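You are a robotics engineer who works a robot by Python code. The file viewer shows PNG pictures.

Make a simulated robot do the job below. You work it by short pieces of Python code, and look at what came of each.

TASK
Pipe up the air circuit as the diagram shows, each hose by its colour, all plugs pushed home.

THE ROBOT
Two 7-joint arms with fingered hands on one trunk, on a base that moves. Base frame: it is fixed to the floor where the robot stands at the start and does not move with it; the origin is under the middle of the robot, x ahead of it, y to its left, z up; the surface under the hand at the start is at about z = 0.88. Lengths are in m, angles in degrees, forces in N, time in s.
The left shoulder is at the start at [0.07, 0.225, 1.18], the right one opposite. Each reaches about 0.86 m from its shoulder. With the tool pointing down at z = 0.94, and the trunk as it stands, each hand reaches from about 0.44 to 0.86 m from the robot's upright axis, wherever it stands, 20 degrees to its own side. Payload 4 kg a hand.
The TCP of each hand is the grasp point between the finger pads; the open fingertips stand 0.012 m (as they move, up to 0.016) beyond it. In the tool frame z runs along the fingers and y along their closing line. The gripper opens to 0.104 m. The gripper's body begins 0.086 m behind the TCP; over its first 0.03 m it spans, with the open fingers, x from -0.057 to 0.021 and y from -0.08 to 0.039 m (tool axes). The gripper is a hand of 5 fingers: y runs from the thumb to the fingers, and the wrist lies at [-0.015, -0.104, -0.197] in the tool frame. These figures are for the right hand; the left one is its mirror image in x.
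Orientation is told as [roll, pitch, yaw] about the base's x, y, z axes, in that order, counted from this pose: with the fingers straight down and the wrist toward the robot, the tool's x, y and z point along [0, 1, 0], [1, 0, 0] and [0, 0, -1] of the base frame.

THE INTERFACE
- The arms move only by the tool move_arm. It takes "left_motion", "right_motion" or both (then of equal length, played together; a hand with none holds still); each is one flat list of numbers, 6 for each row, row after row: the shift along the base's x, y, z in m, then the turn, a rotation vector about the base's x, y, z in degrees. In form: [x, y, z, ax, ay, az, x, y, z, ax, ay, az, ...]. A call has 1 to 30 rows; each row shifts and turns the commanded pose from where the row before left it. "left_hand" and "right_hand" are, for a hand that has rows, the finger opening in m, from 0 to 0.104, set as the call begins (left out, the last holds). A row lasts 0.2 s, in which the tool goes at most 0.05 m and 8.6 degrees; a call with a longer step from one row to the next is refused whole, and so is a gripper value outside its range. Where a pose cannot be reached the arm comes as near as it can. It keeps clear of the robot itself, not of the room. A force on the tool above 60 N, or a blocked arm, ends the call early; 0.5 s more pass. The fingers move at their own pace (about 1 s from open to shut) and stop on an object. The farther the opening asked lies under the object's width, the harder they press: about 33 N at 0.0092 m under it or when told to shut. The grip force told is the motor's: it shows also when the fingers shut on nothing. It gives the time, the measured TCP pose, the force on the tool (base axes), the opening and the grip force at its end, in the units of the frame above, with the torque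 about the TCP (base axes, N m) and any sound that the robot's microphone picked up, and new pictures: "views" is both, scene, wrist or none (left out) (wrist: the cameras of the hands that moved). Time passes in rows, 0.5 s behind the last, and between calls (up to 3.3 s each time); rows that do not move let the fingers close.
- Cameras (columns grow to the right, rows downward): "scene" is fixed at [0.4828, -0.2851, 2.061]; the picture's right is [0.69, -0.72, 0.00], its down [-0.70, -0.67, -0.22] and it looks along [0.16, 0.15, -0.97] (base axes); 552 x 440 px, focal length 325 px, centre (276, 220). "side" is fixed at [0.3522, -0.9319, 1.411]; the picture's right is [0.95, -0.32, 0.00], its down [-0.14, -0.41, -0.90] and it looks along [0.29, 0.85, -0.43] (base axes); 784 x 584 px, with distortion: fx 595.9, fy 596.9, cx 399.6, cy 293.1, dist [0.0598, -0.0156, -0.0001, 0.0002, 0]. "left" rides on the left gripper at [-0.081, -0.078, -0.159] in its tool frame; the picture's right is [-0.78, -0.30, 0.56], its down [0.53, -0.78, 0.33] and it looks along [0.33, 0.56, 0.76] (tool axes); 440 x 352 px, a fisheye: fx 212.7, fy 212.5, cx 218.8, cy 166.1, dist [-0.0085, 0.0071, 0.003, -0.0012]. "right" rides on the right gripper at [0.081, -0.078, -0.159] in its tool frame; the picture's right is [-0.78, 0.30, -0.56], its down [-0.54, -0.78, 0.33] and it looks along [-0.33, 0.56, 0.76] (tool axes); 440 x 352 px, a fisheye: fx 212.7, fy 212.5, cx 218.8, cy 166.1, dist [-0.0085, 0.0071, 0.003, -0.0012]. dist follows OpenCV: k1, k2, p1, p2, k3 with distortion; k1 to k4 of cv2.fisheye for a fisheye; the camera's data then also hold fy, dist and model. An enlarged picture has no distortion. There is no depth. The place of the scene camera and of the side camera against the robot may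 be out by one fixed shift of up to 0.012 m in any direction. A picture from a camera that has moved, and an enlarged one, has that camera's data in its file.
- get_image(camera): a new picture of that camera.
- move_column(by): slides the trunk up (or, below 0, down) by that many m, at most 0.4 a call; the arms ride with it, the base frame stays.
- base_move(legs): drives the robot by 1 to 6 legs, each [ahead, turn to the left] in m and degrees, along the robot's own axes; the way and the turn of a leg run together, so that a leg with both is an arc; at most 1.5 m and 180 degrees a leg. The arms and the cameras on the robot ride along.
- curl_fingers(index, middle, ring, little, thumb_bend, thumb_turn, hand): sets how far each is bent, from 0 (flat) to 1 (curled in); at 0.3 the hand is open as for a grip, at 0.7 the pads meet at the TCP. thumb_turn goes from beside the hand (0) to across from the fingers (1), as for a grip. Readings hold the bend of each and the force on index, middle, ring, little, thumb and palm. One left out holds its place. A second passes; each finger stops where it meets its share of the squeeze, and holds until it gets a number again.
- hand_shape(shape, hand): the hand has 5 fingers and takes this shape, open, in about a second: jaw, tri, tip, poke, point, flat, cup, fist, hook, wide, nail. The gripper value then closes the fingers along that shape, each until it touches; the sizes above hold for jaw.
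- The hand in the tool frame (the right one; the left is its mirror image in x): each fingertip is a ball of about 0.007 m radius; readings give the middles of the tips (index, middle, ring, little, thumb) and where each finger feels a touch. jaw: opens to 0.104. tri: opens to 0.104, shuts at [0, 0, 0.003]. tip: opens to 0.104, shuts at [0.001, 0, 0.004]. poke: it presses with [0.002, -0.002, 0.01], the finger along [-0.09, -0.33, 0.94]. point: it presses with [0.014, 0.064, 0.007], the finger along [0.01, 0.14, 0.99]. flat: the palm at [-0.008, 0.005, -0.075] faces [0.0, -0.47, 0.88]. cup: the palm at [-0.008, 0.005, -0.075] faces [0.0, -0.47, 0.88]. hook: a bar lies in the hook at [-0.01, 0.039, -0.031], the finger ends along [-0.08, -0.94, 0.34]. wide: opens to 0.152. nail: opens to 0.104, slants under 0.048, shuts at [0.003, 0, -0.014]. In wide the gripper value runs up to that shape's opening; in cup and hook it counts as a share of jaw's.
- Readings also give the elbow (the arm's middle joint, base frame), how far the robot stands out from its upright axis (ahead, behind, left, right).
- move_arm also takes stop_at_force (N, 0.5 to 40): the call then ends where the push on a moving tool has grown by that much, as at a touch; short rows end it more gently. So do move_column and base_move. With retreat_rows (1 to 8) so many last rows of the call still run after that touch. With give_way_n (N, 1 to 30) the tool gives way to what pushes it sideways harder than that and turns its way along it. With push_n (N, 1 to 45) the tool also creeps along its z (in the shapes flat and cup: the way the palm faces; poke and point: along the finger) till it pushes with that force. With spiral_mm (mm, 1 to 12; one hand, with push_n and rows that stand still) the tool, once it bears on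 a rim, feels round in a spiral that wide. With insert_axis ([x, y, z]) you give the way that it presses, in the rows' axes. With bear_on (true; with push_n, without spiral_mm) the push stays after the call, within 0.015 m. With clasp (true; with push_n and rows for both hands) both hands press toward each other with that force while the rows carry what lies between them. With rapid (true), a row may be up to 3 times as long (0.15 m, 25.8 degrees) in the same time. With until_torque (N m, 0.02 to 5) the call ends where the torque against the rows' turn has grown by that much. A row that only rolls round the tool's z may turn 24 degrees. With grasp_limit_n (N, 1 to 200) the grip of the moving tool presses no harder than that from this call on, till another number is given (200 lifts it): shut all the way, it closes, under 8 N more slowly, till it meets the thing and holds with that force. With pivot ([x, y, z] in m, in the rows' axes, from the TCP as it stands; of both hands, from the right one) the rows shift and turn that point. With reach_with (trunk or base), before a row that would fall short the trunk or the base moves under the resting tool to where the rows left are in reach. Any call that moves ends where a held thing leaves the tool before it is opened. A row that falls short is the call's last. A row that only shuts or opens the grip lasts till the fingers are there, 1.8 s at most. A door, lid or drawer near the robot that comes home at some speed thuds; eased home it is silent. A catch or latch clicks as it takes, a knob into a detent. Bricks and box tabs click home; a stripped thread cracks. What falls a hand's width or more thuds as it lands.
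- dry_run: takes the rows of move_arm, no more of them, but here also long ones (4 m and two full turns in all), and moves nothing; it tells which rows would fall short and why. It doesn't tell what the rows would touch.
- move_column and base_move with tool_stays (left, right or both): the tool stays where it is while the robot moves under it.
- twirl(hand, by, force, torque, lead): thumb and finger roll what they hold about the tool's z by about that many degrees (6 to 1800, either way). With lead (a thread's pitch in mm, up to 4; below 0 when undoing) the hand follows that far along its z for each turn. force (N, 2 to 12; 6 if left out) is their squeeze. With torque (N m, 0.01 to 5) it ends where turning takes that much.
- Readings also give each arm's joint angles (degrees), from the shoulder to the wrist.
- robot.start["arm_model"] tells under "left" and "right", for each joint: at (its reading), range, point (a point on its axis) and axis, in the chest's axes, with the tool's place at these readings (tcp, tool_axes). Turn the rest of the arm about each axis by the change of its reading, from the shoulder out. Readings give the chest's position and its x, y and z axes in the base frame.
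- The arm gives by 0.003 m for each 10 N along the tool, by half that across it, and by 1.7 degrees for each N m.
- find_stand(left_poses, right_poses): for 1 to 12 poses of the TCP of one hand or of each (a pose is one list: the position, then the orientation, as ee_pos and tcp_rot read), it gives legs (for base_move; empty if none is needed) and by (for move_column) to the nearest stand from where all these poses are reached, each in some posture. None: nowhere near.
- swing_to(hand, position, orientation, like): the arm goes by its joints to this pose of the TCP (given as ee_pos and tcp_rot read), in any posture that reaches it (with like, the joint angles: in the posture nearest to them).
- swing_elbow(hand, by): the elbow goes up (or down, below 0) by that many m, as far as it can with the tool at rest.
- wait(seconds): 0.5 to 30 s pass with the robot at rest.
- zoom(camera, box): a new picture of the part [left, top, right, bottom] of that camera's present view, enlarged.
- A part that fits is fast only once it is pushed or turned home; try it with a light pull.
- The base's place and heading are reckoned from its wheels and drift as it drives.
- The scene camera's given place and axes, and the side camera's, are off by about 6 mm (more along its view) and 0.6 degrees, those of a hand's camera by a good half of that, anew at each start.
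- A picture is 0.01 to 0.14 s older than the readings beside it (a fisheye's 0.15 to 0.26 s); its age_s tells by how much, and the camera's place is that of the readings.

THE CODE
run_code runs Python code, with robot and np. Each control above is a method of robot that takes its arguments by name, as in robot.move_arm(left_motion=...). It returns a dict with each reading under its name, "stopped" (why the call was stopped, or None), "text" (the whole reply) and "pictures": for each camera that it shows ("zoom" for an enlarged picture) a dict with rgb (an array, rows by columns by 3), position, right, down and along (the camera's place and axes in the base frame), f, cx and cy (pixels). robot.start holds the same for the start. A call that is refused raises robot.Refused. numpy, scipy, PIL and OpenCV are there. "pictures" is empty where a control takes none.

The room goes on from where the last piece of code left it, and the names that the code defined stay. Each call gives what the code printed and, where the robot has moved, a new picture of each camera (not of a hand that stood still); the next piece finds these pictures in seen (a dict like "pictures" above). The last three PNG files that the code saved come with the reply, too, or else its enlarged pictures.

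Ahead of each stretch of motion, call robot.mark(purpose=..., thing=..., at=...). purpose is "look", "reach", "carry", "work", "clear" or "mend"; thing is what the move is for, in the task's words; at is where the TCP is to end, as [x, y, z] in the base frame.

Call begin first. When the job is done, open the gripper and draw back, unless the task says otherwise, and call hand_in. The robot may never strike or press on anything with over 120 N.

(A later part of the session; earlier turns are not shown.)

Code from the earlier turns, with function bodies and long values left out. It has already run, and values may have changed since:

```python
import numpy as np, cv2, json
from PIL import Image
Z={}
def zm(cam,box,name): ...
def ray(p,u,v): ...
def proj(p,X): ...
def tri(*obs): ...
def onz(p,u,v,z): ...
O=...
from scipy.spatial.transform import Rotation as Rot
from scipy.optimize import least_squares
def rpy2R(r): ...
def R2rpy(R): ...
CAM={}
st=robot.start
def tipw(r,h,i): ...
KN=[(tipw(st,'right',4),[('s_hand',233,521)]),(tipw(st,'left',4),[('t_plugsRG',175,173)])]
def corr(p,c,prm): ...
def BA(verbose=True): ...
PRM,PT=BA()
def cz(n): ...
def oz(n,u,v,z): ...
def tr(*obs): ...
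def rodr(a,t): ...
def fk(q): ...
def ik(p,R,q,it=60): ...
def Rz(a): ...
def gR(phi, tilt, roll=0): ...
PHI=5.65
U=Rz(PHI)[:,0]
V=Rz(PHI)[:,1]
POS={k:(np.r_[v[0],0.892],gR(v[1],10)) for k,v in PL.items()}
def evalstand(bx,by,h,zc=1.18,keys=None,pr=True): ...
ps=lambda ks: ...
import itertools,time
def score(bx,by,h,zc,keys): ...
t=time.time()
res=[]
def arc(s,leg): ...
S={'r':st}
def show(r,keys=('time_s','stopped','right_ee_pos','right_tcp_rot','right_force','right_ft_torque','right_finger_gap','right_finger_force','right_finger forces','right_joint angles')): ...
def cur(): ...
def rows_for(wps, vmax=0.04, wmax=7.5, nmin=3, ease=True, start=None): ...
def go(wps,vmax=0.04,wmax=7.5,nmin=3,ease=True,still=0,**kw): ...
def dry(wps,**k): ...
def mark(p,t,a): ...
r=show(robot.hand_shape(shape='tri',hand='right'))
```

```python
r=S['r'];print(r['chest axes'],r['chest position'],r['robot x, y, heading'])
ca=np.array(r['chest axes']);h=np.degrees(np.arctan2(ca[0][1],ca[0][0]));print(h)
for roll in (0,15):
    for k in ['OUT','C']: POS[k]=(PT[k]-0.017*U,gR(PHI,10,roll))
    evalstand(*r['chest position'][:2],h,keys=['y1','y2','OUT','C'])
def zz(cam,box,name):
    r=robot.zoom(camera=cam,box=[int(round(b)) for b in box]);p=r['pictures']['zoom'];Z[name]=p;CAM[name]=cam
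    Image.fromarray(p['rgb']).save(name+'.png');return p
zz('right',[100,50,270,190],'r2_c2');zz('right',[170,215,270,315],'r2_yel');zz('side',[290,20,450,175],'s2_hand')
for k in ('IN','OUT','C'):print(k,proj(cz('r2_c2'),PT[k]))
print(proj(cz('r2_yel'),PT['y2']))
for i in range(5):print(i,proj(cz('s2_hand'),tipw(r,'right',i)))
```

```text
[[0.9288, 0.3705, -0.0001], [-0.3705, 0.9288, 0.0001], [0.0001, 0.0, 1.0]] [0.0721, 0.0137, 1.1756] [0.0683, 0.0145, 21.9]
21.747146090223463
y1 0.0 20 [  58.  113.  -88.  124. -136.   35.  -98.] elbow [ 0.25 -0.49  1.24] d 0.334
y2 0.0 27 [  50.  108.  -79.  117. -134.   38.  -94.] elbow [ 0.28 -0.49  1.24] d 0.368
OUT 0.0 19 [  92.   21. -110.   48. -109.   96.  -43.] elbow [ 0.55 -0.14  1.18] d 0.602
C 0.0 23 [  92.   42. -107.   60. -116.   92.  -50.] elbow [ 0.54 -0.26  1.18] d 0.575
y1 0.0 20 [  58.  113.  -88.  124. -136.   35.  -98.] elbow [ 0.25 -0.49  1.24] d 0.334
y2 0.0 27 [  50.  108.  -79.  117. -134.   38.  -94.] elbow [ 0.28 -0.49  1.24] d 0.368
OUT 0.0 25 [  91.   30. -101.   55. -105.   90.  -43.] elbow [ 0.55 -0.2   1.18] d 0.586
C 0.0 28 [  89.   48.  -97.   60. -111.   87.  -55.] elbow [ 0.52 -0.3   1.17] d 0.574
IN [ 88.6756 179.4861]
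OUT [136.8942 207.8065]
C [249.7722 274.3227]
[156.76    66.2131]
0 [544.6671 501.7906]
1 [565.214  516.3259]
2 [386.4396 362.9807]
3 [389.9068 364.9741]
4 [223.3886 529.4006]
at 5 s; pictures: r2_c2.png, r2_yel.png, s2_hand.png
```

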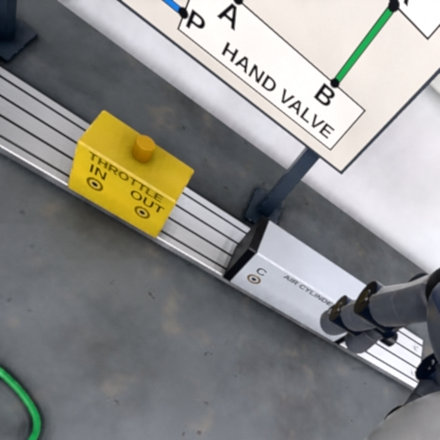

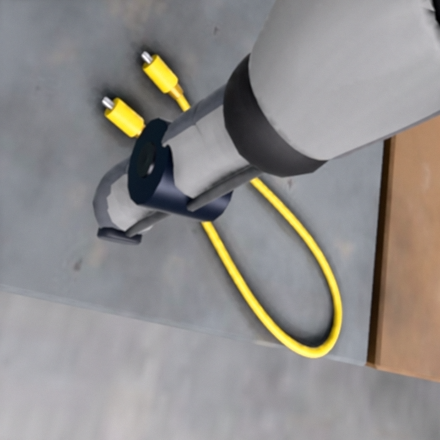

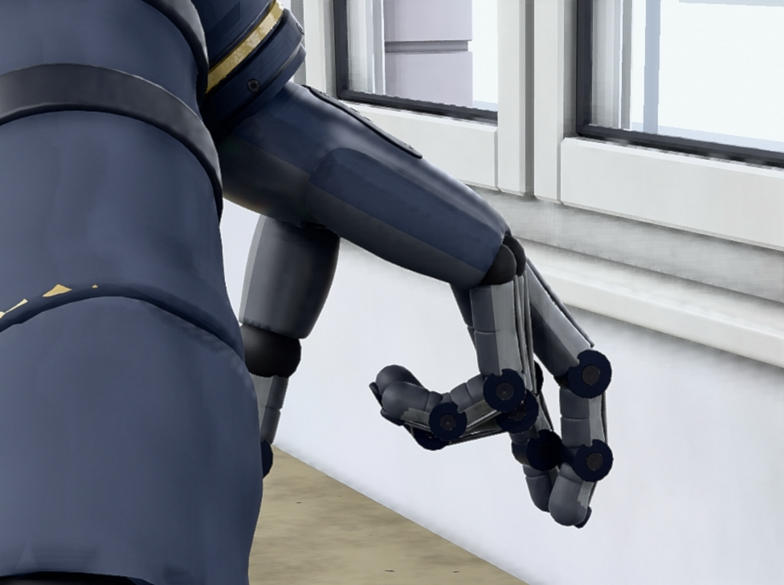

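```python
STAND={n:0 for n in Z}
for n in ('r2_c2','r2_yel','s2_hand'): STAND[n]=1
NS=[1]  # current stand index
SC={0:np.zeros(3),1:np.zeros(3)}  # tx,ty,delta(rad) about (0.6,0)
C0=np.array([0.6,0,0.])
def w_of(sc,p): return Rz(np.degrees(sc[2]))@(np.array(p)-C0)+C0+[sc[0],sc[1],0]
def corr2(n,prm,sc):
    p=Z[n];c=CAM[n]
    q=corr(p,c,prm)
    if c in('left','right') and STAND[n]>0:
        s=sc[STAND[n]];R=Rz(np.degrees(s[2]))
        q['position']=w_of(s,q['position'])
        for k in('right','down','along'): q[k]=R@q[k]
    return q
KN2=[(X,0,ob) for X,ob in KN]
SIGP={}
def BA(verbose=(),):
    global PRM,PT
    names=list(O); ns=NS[0]
    X0=np.concatenate([PRM]+[SC[i] for i in range(1,ns+1)]+[PT[k] if k in PT else tri(*[(cz(n),u,v) for n,u,v in O[k]])[0] for k in names])
    sig=np.array(([np.radians(.4)]*3+[.0035,.0035,.006])*2+([np.radians(.25)]*3+[.002,.002,.003])*2+[.005]*3+[.03,.03,.05]*ns)
    n0=len(sig)
    def res(x):
        prm=x[:27]; r=list(x[:n0]/sig); C={}
        sc={0:np.zeros(3)};sc.update({i+1:x[27+3*i:30+3*i] for i in range(ns)})
        def g(n):
            if n not in C: C[n]=corr2(n,prm,sc)
            return C[n]
        for j,k in enumerate(names):
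            X=x[n0+3*j:n0+3+3*j]
            for n,u,v in O[k]:
                p=g(n)
                s=1.0 if len(k)>2 or k.isupper() else 2.0
                if CAM[n]=='right' and STAND[n]>0: s=max(s,0.0005*p['f']/np.linalg.norm(X-p['position']))
                r+=list((proj(p,X)-(u,v))/s)
        for X,si,ob in KN2:
            X=w_of(sc[si],X)
            for n,u,v in ob:
                p=g(n); s=.001*p['f']/np.linalg.norm(X-p['position'])
                r+=list((proj(p,X)-(u,v))/s)
        return np.array(r)
    s=least_squares(res,X0,loss='soft_l1',x_scale=0.005)
    PRM=s.x[:27]
    for i in range(ns): SC[i+1]=s.x[27+3*i:30+3*i]
    PT={k:s.x[n0+3*j:n0+3+3*j] for j,k in enumerate(names)}
    print('cost',round(s.cost,1),len(s.fun),{i:(SC[i]*[1000,1000,57.3]).round(2).tolist() for i in SC})
    for k in verbose:
        print(k,PT[k],[(n,(proj(cz(n),PT[k])-(u,v)).round(1).tolist()) for n,u,v in O[k]])
def cz(n): return corr2(n,PRM,SC)
def zz(cam,box,name):
    r=robot.zoom(camera=cam,box=[int(round(b)) for b in box]);p=r['pictures']['zoom'];Z[name]=p;CAM[name]=cam;STAND[name]=NS[0]
    Image.fromarray(p['rgb']).save(name+'.png');return p
def cur():
    r=S['r'];s=SC[NS[0]];return w_of(s,r['right_ee_pos']),Rz(np.degrees(s[2]))@rpy2R(r['right_tcp_rot'])
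def torows(rows):
    A=np.array(rows).reshape(-1,3)@Rz(np.degrees(SC[NS[0]][2]));return [float(x) for x in A.ravel()]
def go(wps,vmax=0.04,wmax=7.5,nmin=3,ease=True,still=0,**kw):
    rows=torows(rows_for(wps,vmax,wmax,nmin,ease))+[0.]*6*still
    print('rows',len(rows)//6)
    r=show(robot.move_arm(right_motion=rows,**kw));print('  world',cur()[0],'err mm',((cur()[0]-wps[-1][0])*1000).round(1));return r
def dry(wps,**k):
    rows=torows(rows_for(wps,**k));print('rows',len(rows)//6);print(robot.dry_run(right_motion=rows)['text'])
O['IN'].append(('r2_c2',95,183.5));O['OUT'].append(('r2_c2',142.5,212));O['C'].append(('r2_c2',254,279));O['dB'].append(('r2_c2',335,82.5));O['dP'].append(('r2_c2',183.5,13));O['y2'].append(('r2_yel',161,73))
KN2.append((tipw(S['r'],'right',1),1,[('s2_hand',568,508)]))
BA(['IN','C','y2','dB'])
print(cur())
def grasp_pose(c,phi,tilt=10,back=0.0045,z=0.8935):
    d=Rz(phi)[:,0];p=np.r_[c[:2],z]-back*d
    return p,gR(phi,tilt)
p,R=grasp_pose(PT['y2'],68.6)
dry([(p+[0,0,0.045],R)])
```

```text
cost 15.4 192 {0: [0.0, 0.0, 0.0], 1: [0.28, 5.25, 0.51]}
IN [0.8412 0.023  0.9245] [('s_comp1', [0.5, -0.1]), ('t_c2', [-0.3, 0.7]), ('l_c1', [0.1, -0.1]), ('r_c2', [-0.5, -0.7]), ('r2_c2', [-0.1, 0.2])]
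C [ 0.8614 -0.1867  0.9249] [('s_cyl', [0.1, 0.0]), ('t_c2', [-0.3, 0.3]), ('r_c2', [0.1, -0.2]), ('r2_c2', [0.0, -0.3])]
y2 [ 0.6348 -0.35    0.8883] [('s_yel', [0.2, -0.1]), ('t_yel', [0.1, 0.0]), ('r_yel', [-0.6, 0.5]), ('r2_yel', [-0.1, 0.3])]
dB [ 1.0011 -0.1278  1.1197] [('diag', [-0.0, 0.1]), ('r_c2', [-0.1, -0.4]), ('r2_c2', [0.2, 0.3])]
(array([ 0.5656, -0.1802,  1.2293]), array([[ 0.0085,  1.    ,  0.0035],
       [ 1.    , -0.0085, -0.    ],
       [ 0.    ,  0.0035, -1.    ]]))
rows 11
every row is in reach
right fingertips at the last pose, as now bent (base frame): [[0.687, -0.373, 0.938], [0.681, -0.39, 0.934], [0.611, -0.389, 0.987], [0.604, -0.399, 0.989], [0.575, -0.338, 0.938]]
at 5 s; pictures: scene, side
```

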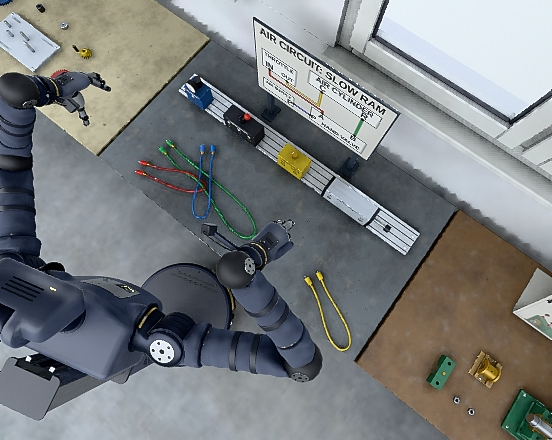

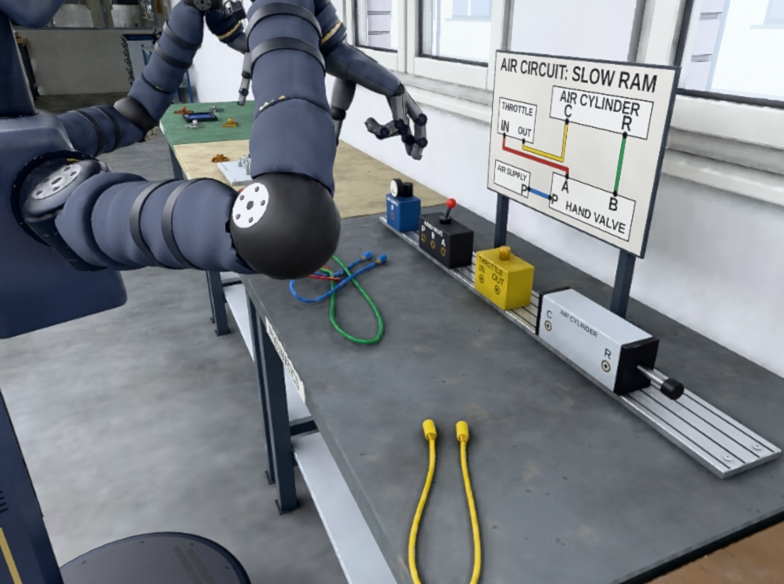

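```python
mark('reach','yellow hose plug',p)
r=go([(p+[0,0,0.035],R)],right_hand=0.034)
print(r['right_fingertips'],r['right_bend'])
def box(cam,X,half,asp=1.0):
    pic=dict(seen[cam]) if False else None
    return None
def zat(cam,X,name,half):
    # zoom about world point X
    full=robot.get_image(camera=cam)['pictures'][cam]
    Z['_f']=full;CAM['_f']=cam;STAND['_f']=NS[0]
    u,v=proj(cz('_f'),X);H_,W_=full['rgb'].shape[:2]
    hw=half*({'side':784/585,'scene':552/440}.get(cam,1))
    b=[max(0,u-hw),max(0,v-half),min(W_,u+hw),min(H_,v+half)]
    return zz(cam,b,name)
zat('right',PT['y2']+[0,0,0.01],'r3',45);zat('side',PT['y2']+[0,0,0.025],'s3',50)
for n in ('r3','s3'):
    print(n,[proj(cz(n),PT[k]).round(1) for k in('y1','y2')],[proj(cz(n),w_of(SC[1],tipw(r,'right',i))).round(1) for i in (0,1,4)])
```

```text
rows 11
{'time_s': 7.7, 'stopped': None, 'ee_pos': [0.6309, -0.3609, 0.9284], 'tcp_rot': [10.1, -0.2, -22.0], 'force': [-0.5, 0.4, 0.8], 'ft_torque': [0.01, 0.01, 0.0], 'finger_gap': 0.0336, 'finger_force': 0.0, 'finger forces': [0.1, 0.0, 0.0, 0.0, 0.1, 0.1], 'joint angles': [92.7, 112.5, -101.5, 119.3, -123.4, 54.1, -114.8]}
  > right joints allow a turn about the tool's z of: [320.0, -30.0]
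  world [ 0.6344 -0.3554  0.9284] err mm [ 1.3 -1.2 -0.1]
[[0.0097, 0.0242, 0.0042], [-0.0071, 0.0243, 0.0039], [-0.0242, -0.0069, -0.0552], [-0.0367, -0.0081, -0.0619], [0.0006, -0.0249, 0.0031]] [0.57, 0.57, 0.95, 0.96, 0.58, 1.0]
r3 [array([137.6, 403.2]), array([214.5, 213. ])] [array([293.5,  53.8]), array([353.5,  92. ]), array([254.3, 286.6])]
s3 [array([196.8, 374.2]), array([388.5, 381.9])] [array([508.7, 236.4]), array([514.3, 291. ]), array([292.1, 258. ])]
at 8 s; pictures: scene, right, side, r3.png, s3.png
```

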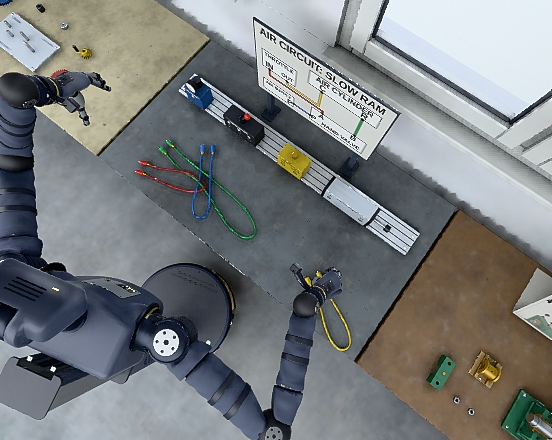

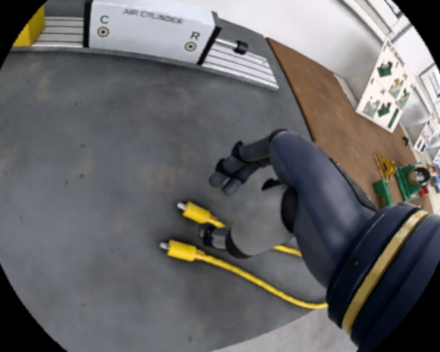

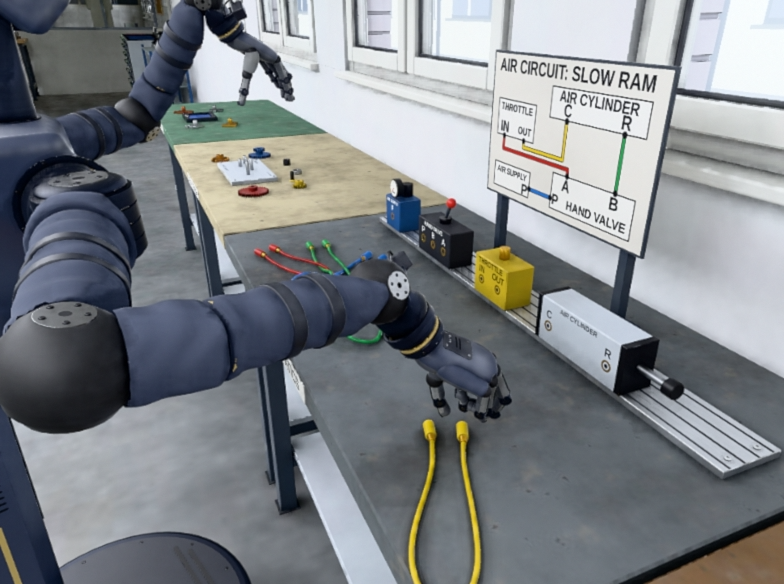

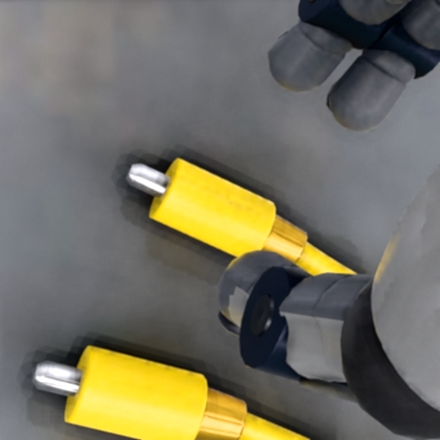

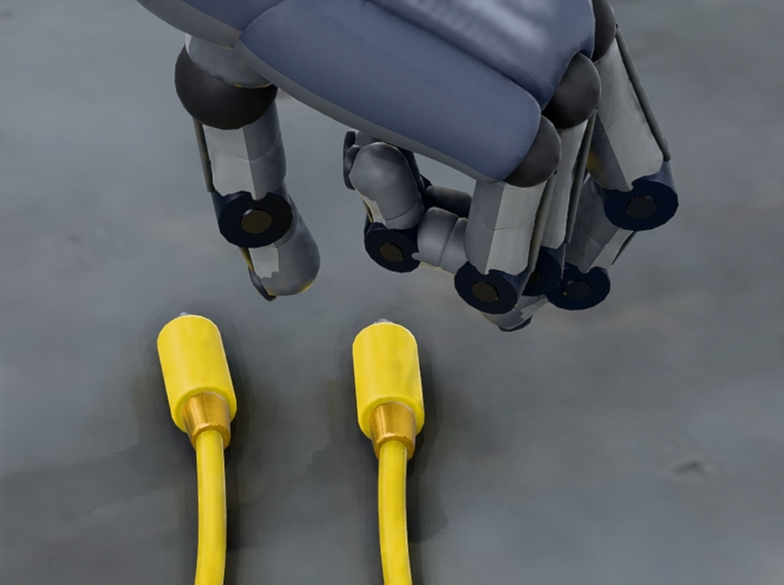

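```python
r=S['r']
KN2+= [(tipw(r,'right',0),1,[('r3',300,58)]),(tipw(r,'right',1),1,[('r3',360,97)]),(tipw(r,'right',4),1,[('s3',288,263)])]
O['y2'].append(('r3',213,208.5));O['y1'].append(('r3',137,399))
zz('right',[75,5,225,75],'r3p')
for k in('C','R'):print(proj(cz('r3p'),PT[k]))
def plug_pts(c,d,L=0.028,rb=0.008,Lp=0.010,rp=0.003):
    d=np.array(d)/np.linalg.norm(d);a=np.cross(d,[0,0,1]);a/=np.linalg.norm(a);b=np.cross(d,a)
    t=np.linspace(0,2*np.pi,33)[:,None];circ=lambda s,r:c+s*d+r*(np.cos(t)*a+np.sin(t)*b)
    return [circ(L/2,rb),circ(-L/2,rb),circ(L/2,rp),circ(L/2+Lp,rp),circ(-L/2-0.01,0.005)]
def overlay(n,plugs=(),pts=(),scale=2,out=None):
    im=cv2.resize(Z[n]['rgb'],None,fx=scale,fy=scale,interpolation=cv2.INTER_CUBIC).copy();p=cz(n)
    for c,d in plugs:
        C=[np.array([proj(p,X) for X in cc])*scale for cc in plug_pts(np.array(c),d)]
        for cc in C: cv2.polylines(im,[(cc*16).astype(np.int32)],True,(255,0,255),1,cv2.LINE_AA,4)
        cv2.polylines(im,[cv2.convexHull((np.vstack(C[:2])*16).astype(np.int32))],True,(255,0,255),1,cv2.LINE_AA,4)
    for X in pts:
        u,v=proj(p,X)*scale;cv2.drawMarker(im,(int(u),int(v)),(0,255,255),cv2.MARKER_CROSS,12,1)
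    Image.fromarray(im).save(out or n+'_o.png')
BA(['y1','y2'])
overlay('r3',[(PT['y2'],Rz(68.6)[:,0]),(PT['y1'],Rz(74.9)[:,0])],[w_of(SC[1],tipw(r,'right',i)) for i in (0,1,4)])
overlay('s3',[(PT['y2'],Rz(68.6)[:,0]),(PT['y1'],Rz(74.9)[:,0])],[w_of(SC[1],tipw(r,'right',i)) for i in (0,1,4)],scale=1)
```

```text
[138.3653 216.2553]
[366.0418 296.1759]
cost 16.0 202 {0: [0.0, 0.0, 0.0], 1: [0.2, 5.66, 0.41]}
y1 [ 0.595  -0.3315  0.8886] [('s_yel', [0.1, -0.0]), ('t_yel', [-0.3, 0.0]), ('r3', [0.0, 0.1])]
y2 [ 0.6358 -0.348   0.8883] [('s_yel', [0.3, -0.1]), ('t_yel', [-0.2, -0.1]), ('r_yel', [-0.9, 0.4]), ('r2_yel', [0.2, -0.5]), ('r3', [0.1, 0.5])]
at 8 s; pictures: r3p.png, r3_o.png, s3_o.png
```

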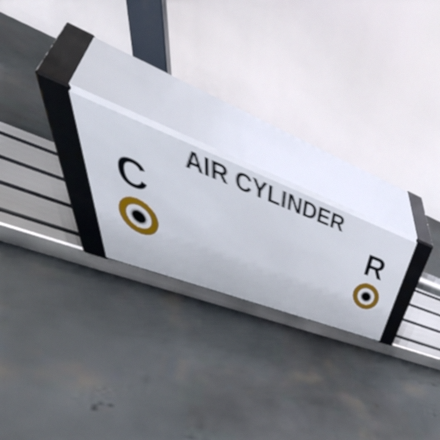

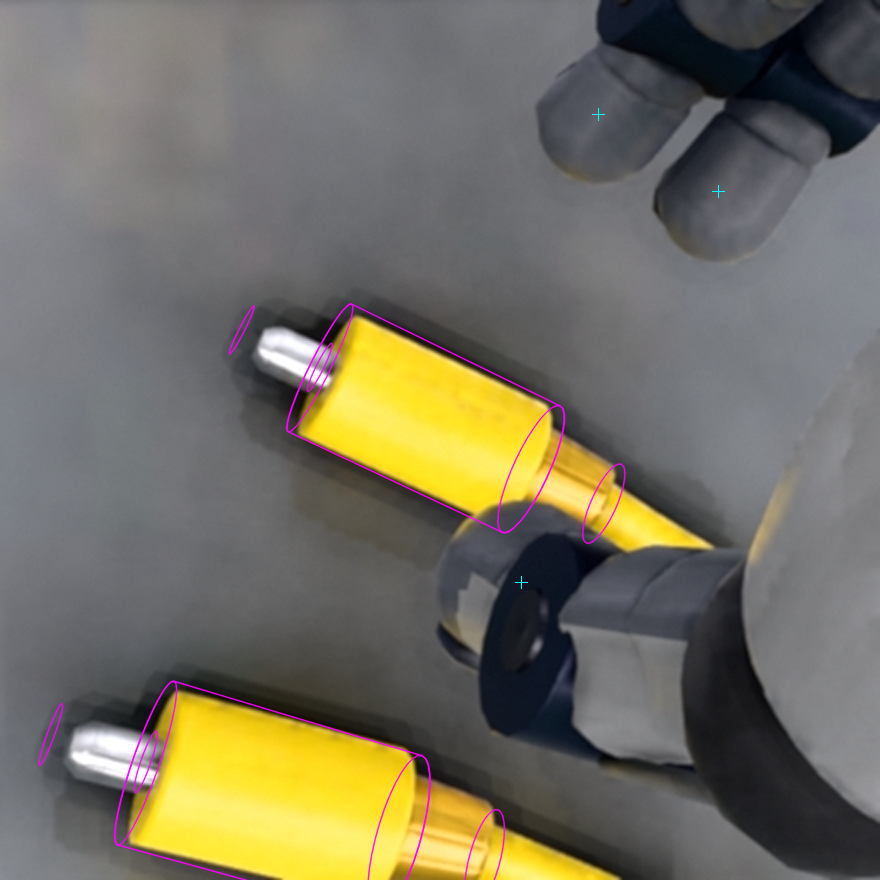

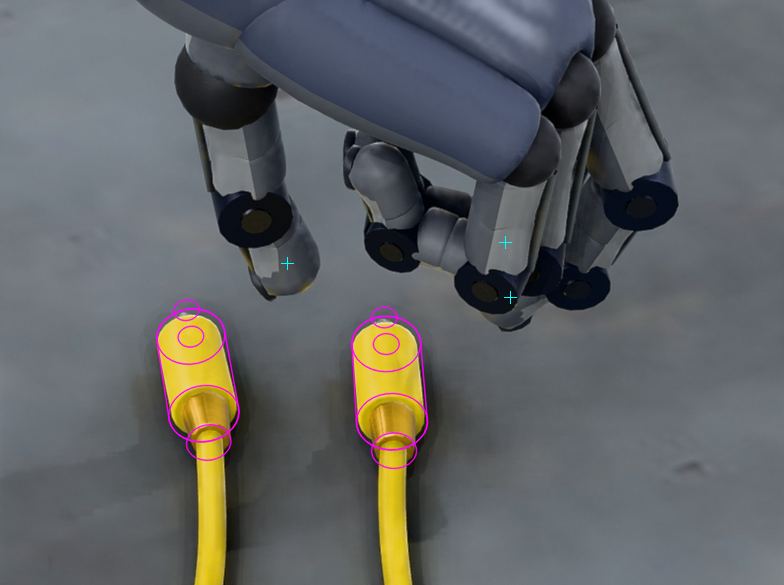

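```python
O['C'].append(('r3p',138.5,216));O['R'].append(('r3p',366,296));BA(['C','R'])
def plug_pts(c,d,L=0.026,rb=0.0078,Lp=0.009,rp=0.0027):
    d=np.array(d)/np.linalg.norm(d);a=np.cross(d,[0,0,1]);a/=np.linalg.norm(a);b=np.cross(d,a)
    t=np.linspace(0,2*np.pi,33)[:,None];circ=lambda s,r:c+s*d+r*(np.cos(t)*a+np.sin(t)*b)
    return [circ(L/2,rb),circ(-L/2,rb),circ(L/2,rp),circ(L/2+Lp,rp),circ(-L/2-0.0095,0.0045)]
p,R=grasp_pose(PT['y2'],68.6,back=0.0048,z=0.8928)
mark('reach','yellow hose plug',p)
r=go([(p,R)],vmax=0.012,stop_at_force=3)
r=show(robot.move_arm(right_motion=[0.]*6,right_hand=0.0))
print(r['right_fingertips'],r['right_bend'])
zat('right',cur()[0],'r4',40);zat('side',cur()[0],'s4',45)
for n in('r4','s4'):overlay(n,[(PT['y2'],Rz(68.6)[:,0])],[w_of(SC[1],tipw(r,'right',i)) for i in (0,1,4)],scale=2 if n[0]=='r' else 1)
```

```text
cost 16.4 206 {0: [0.0, 0.0, 0.0], 1: [0.04, 5.46, 0.47]}
C [ 0.862  -0.1851  0.9251] [('s_cyl', [0.1, 0.2]), ('t_c2', [-0.2, 0.4]), ('r_c2', [0.1, -0.1]), ('r2_c2', [0.1, -0.4]), ('r3p', [-0.1, -0.2])]
R [ 0.8756 -0.3205  0.9251] [('s_cyl', [-0.2, 0.1]), ('t_c2', [0.5, 0.0]), ('r3p', [-0.1, -0.2])]
rows 5
{'time_s': 9.5, 'stopped': None, 'ee_pos': [0.6299, -0.358, 0.8944], 'tcp_rot': [10.1, -0.2, -22.0], 'force': [0.2, -0.1, 0.9], 'ft_torque': [-0.02, -0.03, -0.03], 'finger_gap': 0.0336, 'finger_force': 0.1, 'finger forces': [0.1, 0.0, 0.0, 0.0, 0.0, 0.1], 'joint angles': [90.7, 110.7, -106.8, 118.2, -129.3, 48.9, -109.3]}
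  > right joints allow a turn about the tool's z of: [320.0, -30.0]
  world [ 0.6329 -0.3523  0.8944] err mm [-1.3  0.4  1.6]
{'time_s': 11.5, 'stopped': None, 'ee_pos': [0.6302, -0.3589, 0.8943], 'tcp_rot': [10.0, 0.4, -21.9], 'force': [-0.6, -1.4, 3.1], 'ft_torque': [0.02, -0.03, -0.02], 'finger_gap': 0.0065, 'finger_force': 32.8, 'finger forces': [15.7, 13.9, 0.0, 0.1, 30.2, 0.0], 'joint angles': [90.6, 110.5, -106.3, 117.9, -128.3, 49.3, -110.0]}
  > right_mean force: [0.03, -0.23, 0.93]
  > right_touch: [[0.0066, 0.0067, 0.0057], [-0.0081, 0.0063, 0.0051], -, -, [0.0002, -0.0055, 0.0039]]
  > right joints allow a turn about the tool's z of: [320.0, -30.0]
[[0.0068, 0.0106, 0.0038], [-0.0079, 0.0108, 0.0041], [-0.0258, -0.007, -0.0608], [-0.0358, -0.008, -0.0677], [0.0015, -0.0106, 0.0025]] [0.67, 0.67, 0.99, 1.0, 0.67, 1.0]
at 12 s; pictures: scene, right, side, s4.png, r4_o.png, s4_o.png
```

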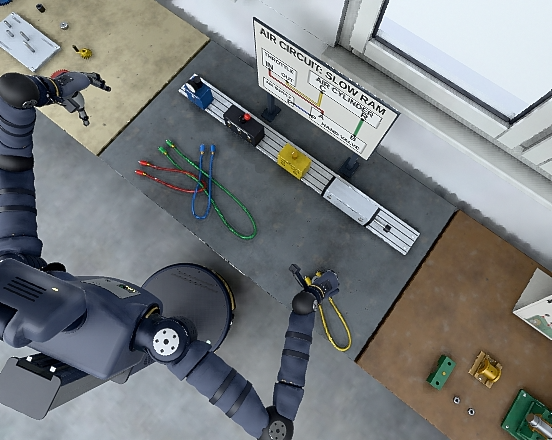

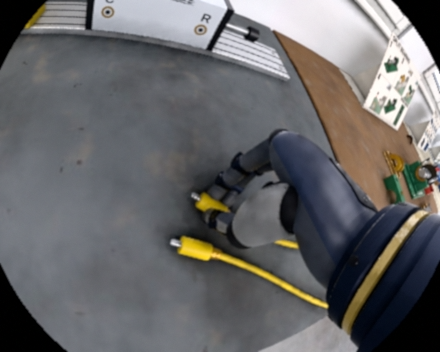

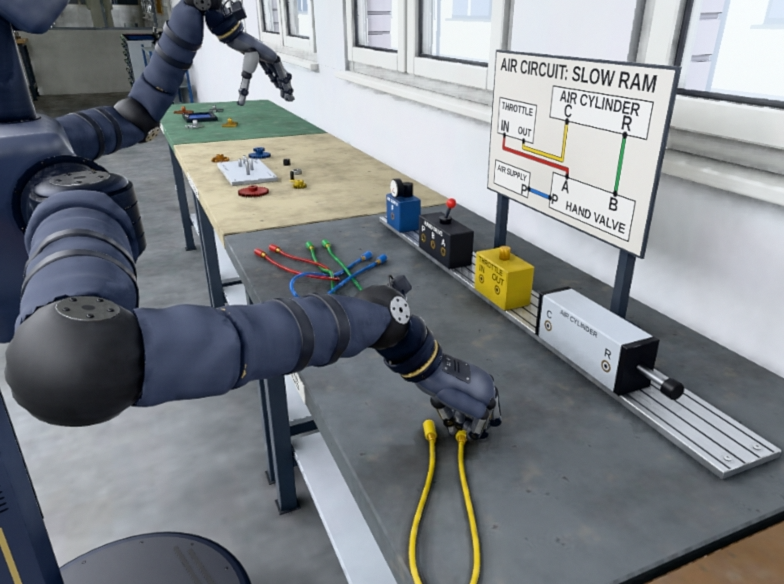

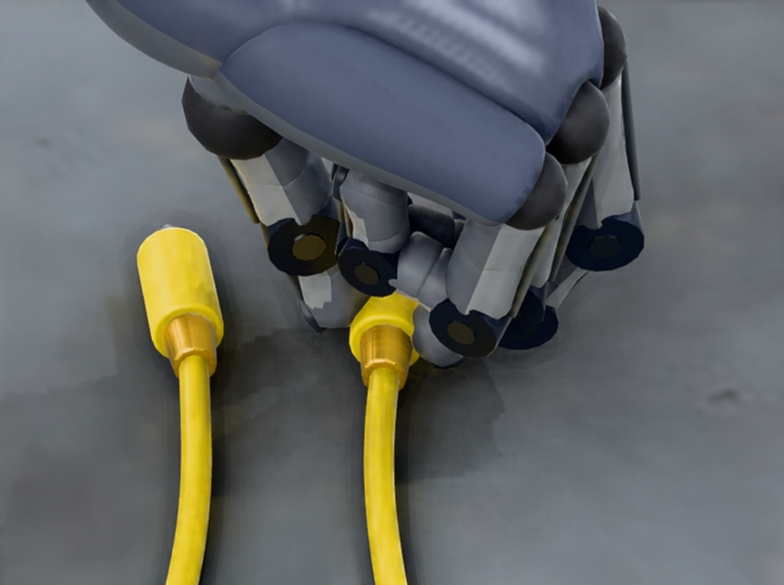

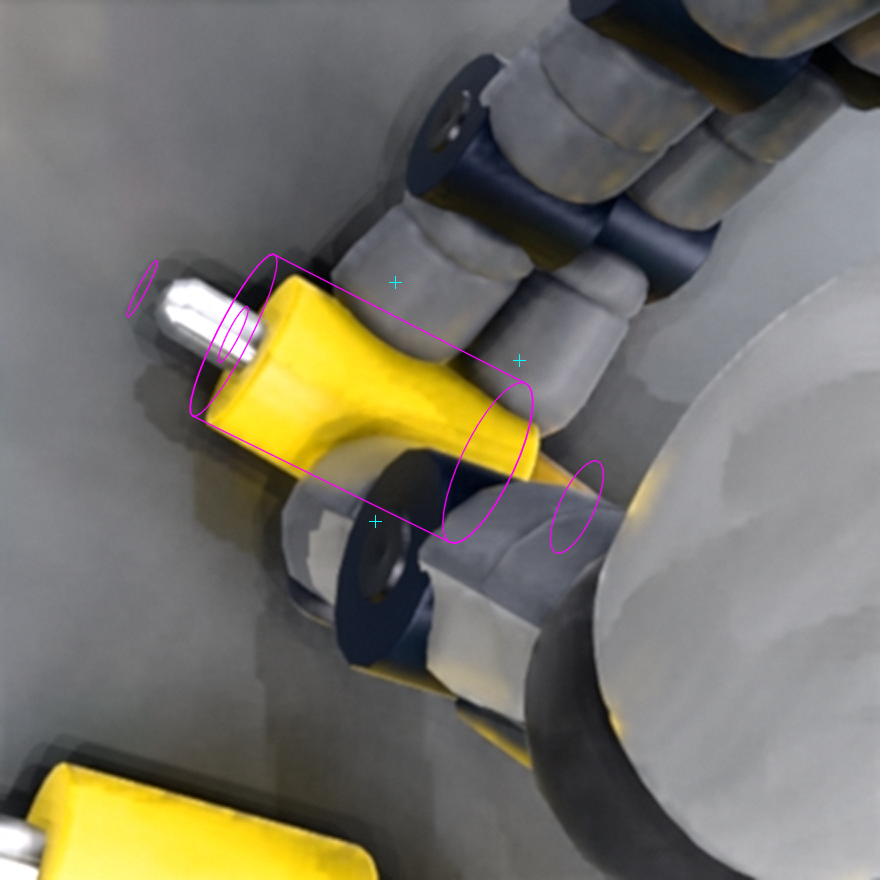

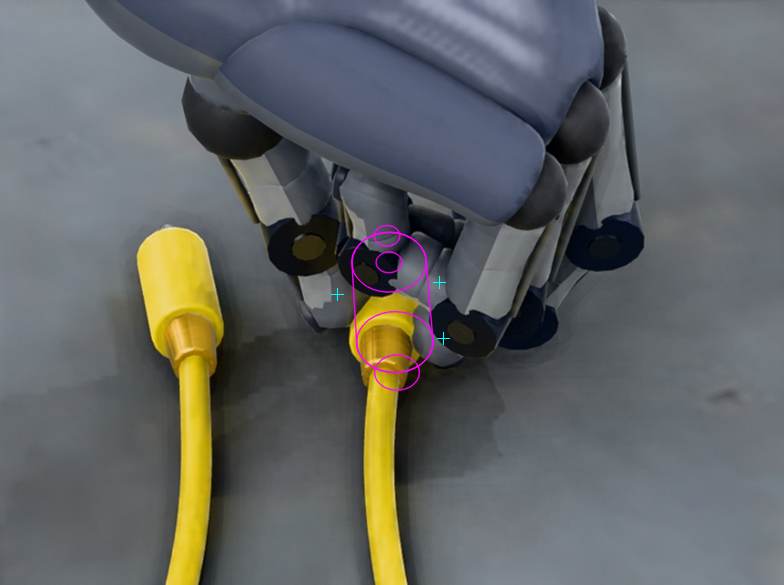

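```python
pc,Rc=cur()
tip=onz(cz('r4'),83,148.5,0.8885); base=onz(cz('r4'),127,173,0.8885)
tip_t=Rc.T@(tip-pc); print('pin tip tool',tip_t,'front face',Rc.T@(base-pc), np.degrees(np.arctan2(*(tip-base)[1::-1])))
print(Rc.T@(PT['y2']+0.022*Rz(68.6)[:,0]-pc))
Ri=gR(PHI,10)
def pre(port,gap,Ri,tip_t): return PT[port]-gap*U-Ri@tip_t
tgt=pre('C',0.010,Ri,tip_t)
wps=[(pc+[0.004,0.008,0.03],gR(66,10)),((pc+tgt)/2*[1,1,0]+[-0.015,0.025,0.945],gR(33,10)),(tgt,Ri)]
mark('carry','yellow hose plug to cylinder port C',tgt)
r=go(wps,vmax=0.035,wmax=6.5)
print(r['right_fingertips'],r.get('right_touch'))
X=PT['C']-0.008*U
zat('right',X,'r5',35);zat('side',X,'s5',40);zat('scene',X,'t5',30)
```

```text
pin tip tool [0.024  0.0008 0.0101] front face [0.0153 0.0004 0.0086] 65.9844188854749
[0.0261 0.0008 0.0111]
rows 13
{'time_s': 13.1, 'stopped': 'stopped in row 6 (right hand): the held thing left the tool; the commanded pose is now the measured one', 'ee_pos': [0.6642, -0.3048, 0.9398], 'tcp_rot': [10.1, -0.1, -38.7], 'force': [-0.7, -0.2, -0.5], 'ft_torque': [0.03, -0.01, 0.04], 'finger_gap': 0.0001, 'finger_force': 11.3, 'finger forces': [0.0, 0.0, 0.0, 0.0, 0.0, 0.0], 'joint angles': [91.1, 96.6, -100.1, 120.5, -132.7, 72.7, -83.5]}
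  > right joints allow a turn about the tool's z of: [290.0, -60.0]
  > stopped in row 6 (right hand): the held thing left the tool; the commanded pose is now the measured one
  world [ 0.6667 -0.2988  0.9398] err mm [-159.9 -111.     8.9]
[[0.0089, 0.0073, 0.0042], [-0.0086, 0.0054, 0.004], [-0.025, -0.0075, -0.0557], [-0.036, -0.0078, -0.0614], [0.0012, -0.0017, 0.0023]] None
at 14 s; pictures: scene, right, side, r5.png, s5.png, t5.png
```

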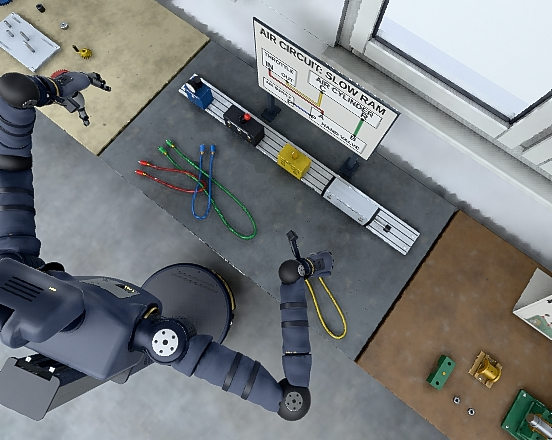

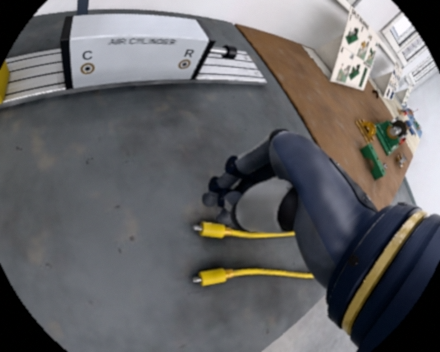

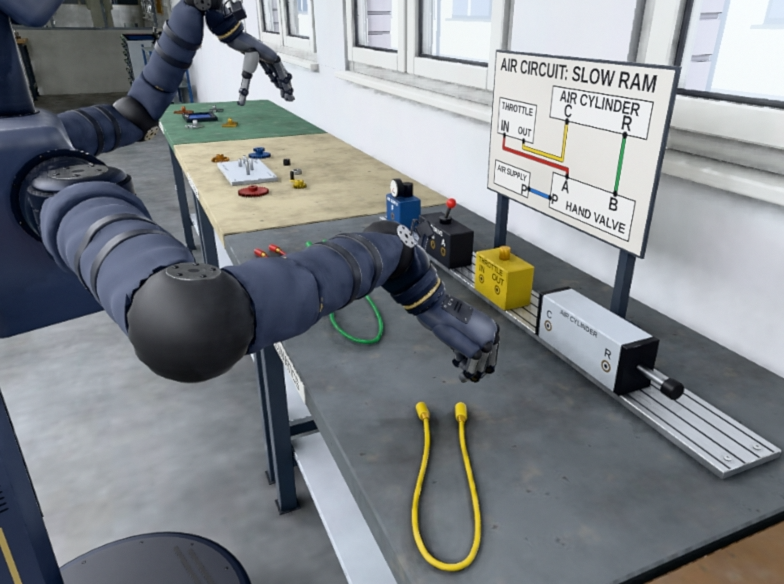

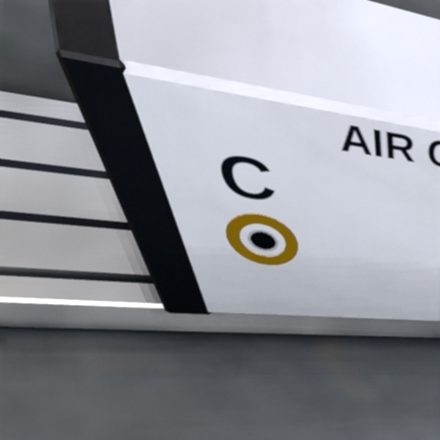

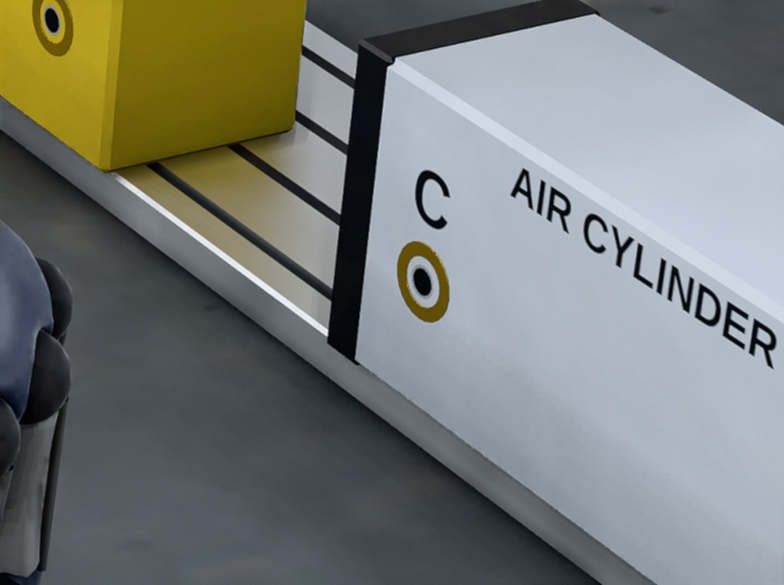

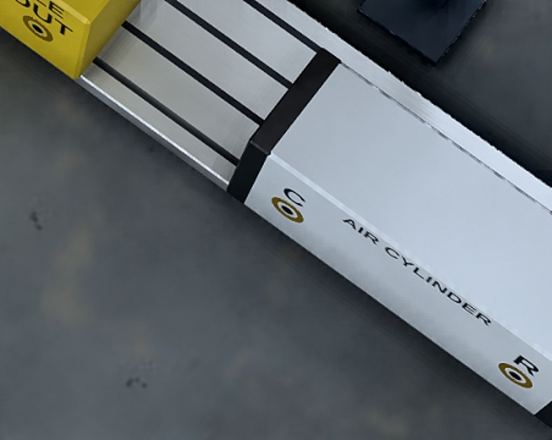

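```python
O['C']+=[('r5',263,240),('s5',423,282),('t5',287.5,208.5)];O['R'].append(('t5',516.5,374.5));O['OUT']+=[('t5',38,28.5),('s5',52,20)]
for k in('y1','y2'): pass
BA(['C','R','OUT'])
zz('right',[170,205,260,295],'r6');zz('side',[405,385,485,445],'s6')
```

```text
cost 20.3 218 {0: [0.0, 0.0, 0.0], 1: [-0.04, 5.22, 0.49]}
C [ 0.8634 -0.1841  0.9241] [('s_cyl', [0.1, 0.4]), ('t_c2', [-0.4, -0.4]), ('r_c2', [-0.2, -0.4]), ('r2_c2', [-0.3, -0.8]), ('r3p', [-1.4, -0.5]), ('r5', [2.5, 0.1]), ('s5', [-0.1, -0.1]), ('t5', [-0.1, -0.1])]
R [ 0.8767 -0.3202  0.9245] [('s_cyl', [-0.2, 0.2]), ('t_c2', [0.5, -0.2]), ('r3p', [-0.7, -0.6]), ('t5', [0.1, 0.5])]
OUT [ 0.8474 -0.0311  0.9246] [('s_comp1', [-0.0, 0.1]), ('t_c2', [-0.6, 0.3]), ('l_c1', [-0.1, -0.3]), ('r_c2', [-0.3, 0.4]), ('r2_c2', [-0.1, 0.0]), ('t5', [-0.2, 0.0]), ('s5', [0.3, -0.1])]
at 14 s; pictures: r6.png, s6.png
```

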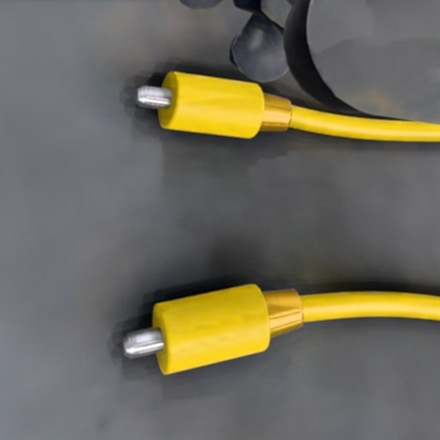

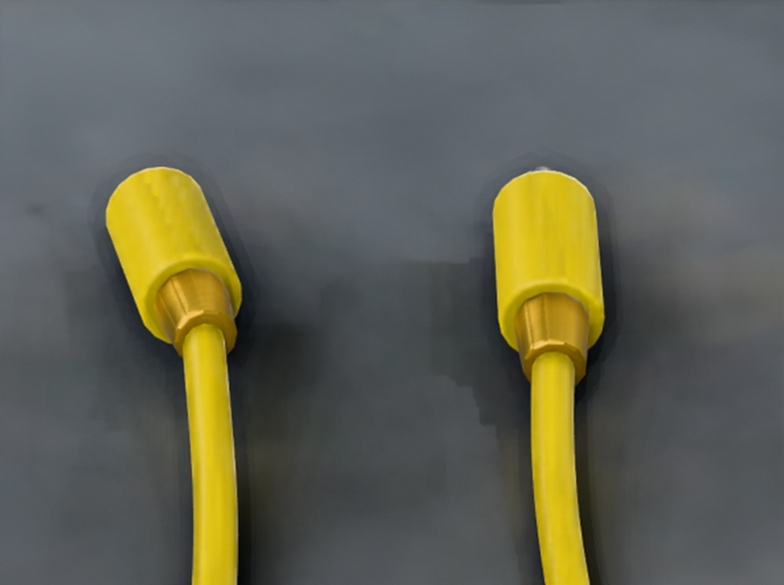

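```python
ZP=0.8882
def plug_from(n,tipuv,enduv,z=None):
    z=z or ZP
    a=onz(cz(n),*tipuv,z);b=onz(cz(n),*enduv,z);d=(a-b)/np.linalg.norm(a-b)
    c=((a-0.022*d)+(b+0.0225*d))/2
    print('plug',c,'phi',np.degrees(np.arctan2(d[1],d[0])).round(1),'len',np.linalg.norm(a-b).round(4))
    return c,float(np.degrees(np.arctan2(d[1],d[0])))
y2=plug_from('r6',(139,96),(287,114));y1=plug_from('r6',(125,346),(297,309))
D=lambda ph:Rz(ph)[:,0]
overlay('r6',[(y2[0],D(y2[1])),(y1[0],D(y1[1]))]);overlay('s6',[(y2[0],D(y2[1])),(y1[0],D(y1[1]))],scale=1)
```

```text
plug [ 0.6513 -0.3106  0.8882] phi 69.0 len 0.0449
plug [ 0.6006 -0.2936  0.8882] phi 79.6 len 0.047
at 14 s; pictures: r6_o.png, s6_o.png
```

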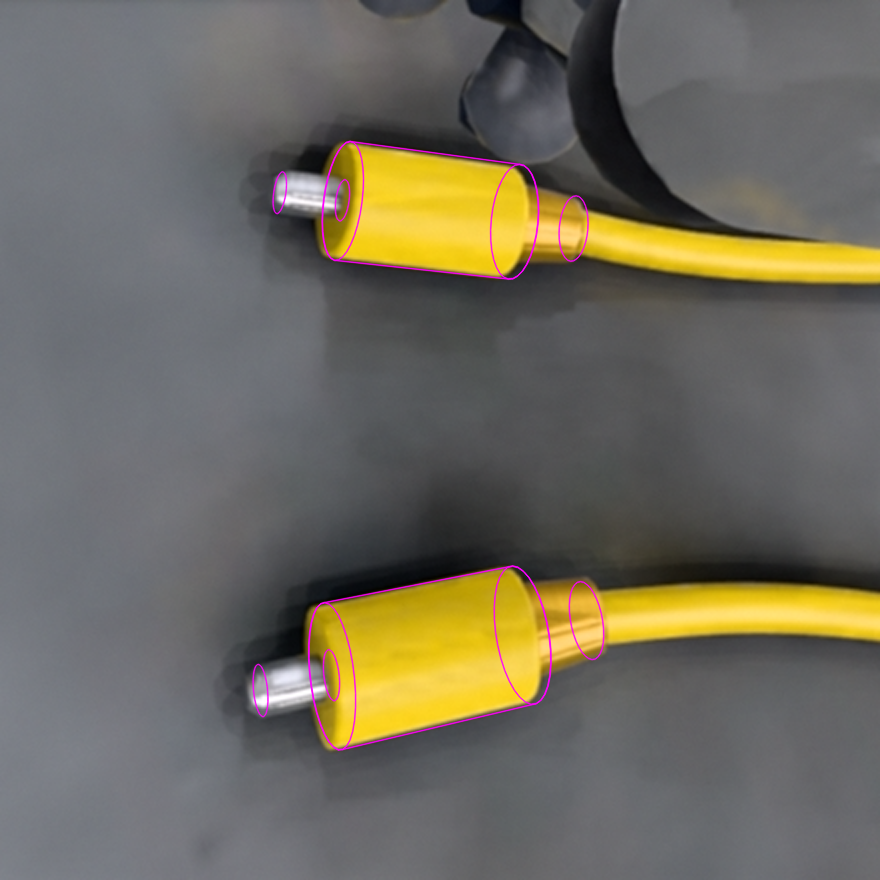

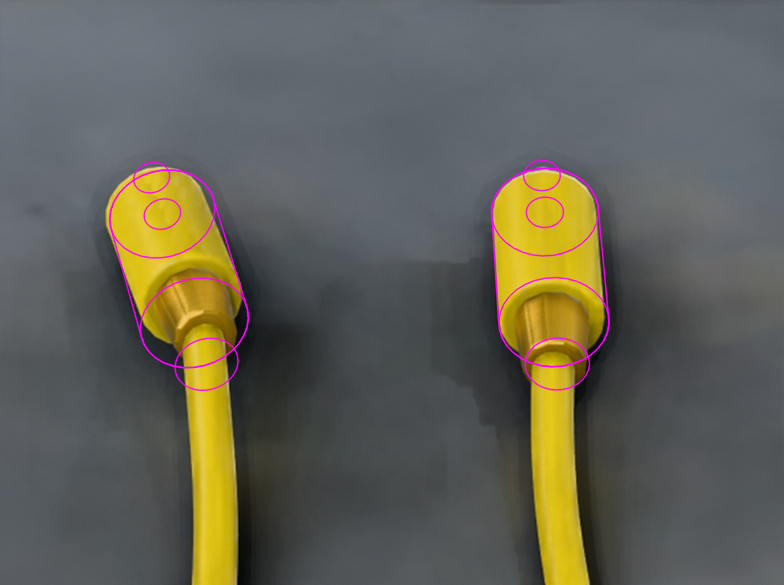

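```python
TILT=5;ROLL=-1.5
def grasp_pose(c,phi,back=0.004,z=0.889):
    return np.r_[c[:2],z]-back*D(phi),gR(phi,TILT,ROLL)
p,R=grasp_pose(*y2)
mark('mend','yellow hose plug',p)
r=go([(p+[0.001,0.001,0.028],R),(p+[0,0,0.016],R)],vmax=0.025,right_hand=0.032)
r=go([(p,R)],vmax=0.006,stop_at_force=3)
print(r['right_fingertips'],r.get('right_touch'))
```

```text
rows 6
{'time_s': 16.0, 'stopped': None, 'ee_pos': [0.6462, -0.3194, 0.9034], 'tcp_rot': [5.1, -1.3, -21.8], 'force': [-0.2, 0.5, 1.2], 'ft_torque': [-0.02, 0.01, 0.01], 'finger_gap': 0.0302, 'finger_force': 0.0, 'finger forces': [0.1, 0.1, 0.1, 0.1, 0.1, 0.0], 'joint angles': [86.1, 101.8, -102.4, 120.5, -135.5, 58.3, -99.8]}
  > right joints allow a turn about the tool's z of: [310.0, -40.0]
  world [ 0.6489 -0.3138  0.9034] err mm [-1.   0.6 -1.6]
rows 5
{'time_s': 17.6, 'stopped': "stopped in row 5 (right hand): the force on the tool changed by as much as was asked; the commanded pose now lies on the row's line, as far along as the tool got", 'ee_pos': [0.6479, -0.3196, 0.8927], 'tcp_rot': [4.7, -1.8, -21.4], 'force': [-0.6, 0.7, 0.3], 'ft_torque': [0.02, 0.02, -0.03], 'finger_gap': 0.0311, 'finger_force': 0.1, 'finger forces': [0.0, 0.0, 0.1, 0.0, 0.5, 0.0], 'joint angles': [84.8, 101.1, -103.7, 119.7, -137.8, 56.4, -98.3]}
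  > right_touch: [-, -, -, -, [-0.0059, -0.0261, 0.0119]]
  > right joints allow a turn about the tool's z of: [300.0, -30.0]
  > stopped in row 5 (right hand): the force on the tool changed by as much as was asked; the commanded pose now lies on the row's line, as far along as the tool got
  world [ 0.6506 -0.314   0.8927] err mm [0.7 0.4 3.7]
[[0.009, 0.0232, 0.0039], [-0.0091, 0.0232, 0.0039], [-0.0247, -0.0063, -0.0551], [-0.036, -0.0078, -0.0614], [-0.0009, -0.0238, 0.0035]] [None, None, None, None, [-0.0059, -0.0261, 0.0119]]
at 18 s; pictures: scene, right, side
```

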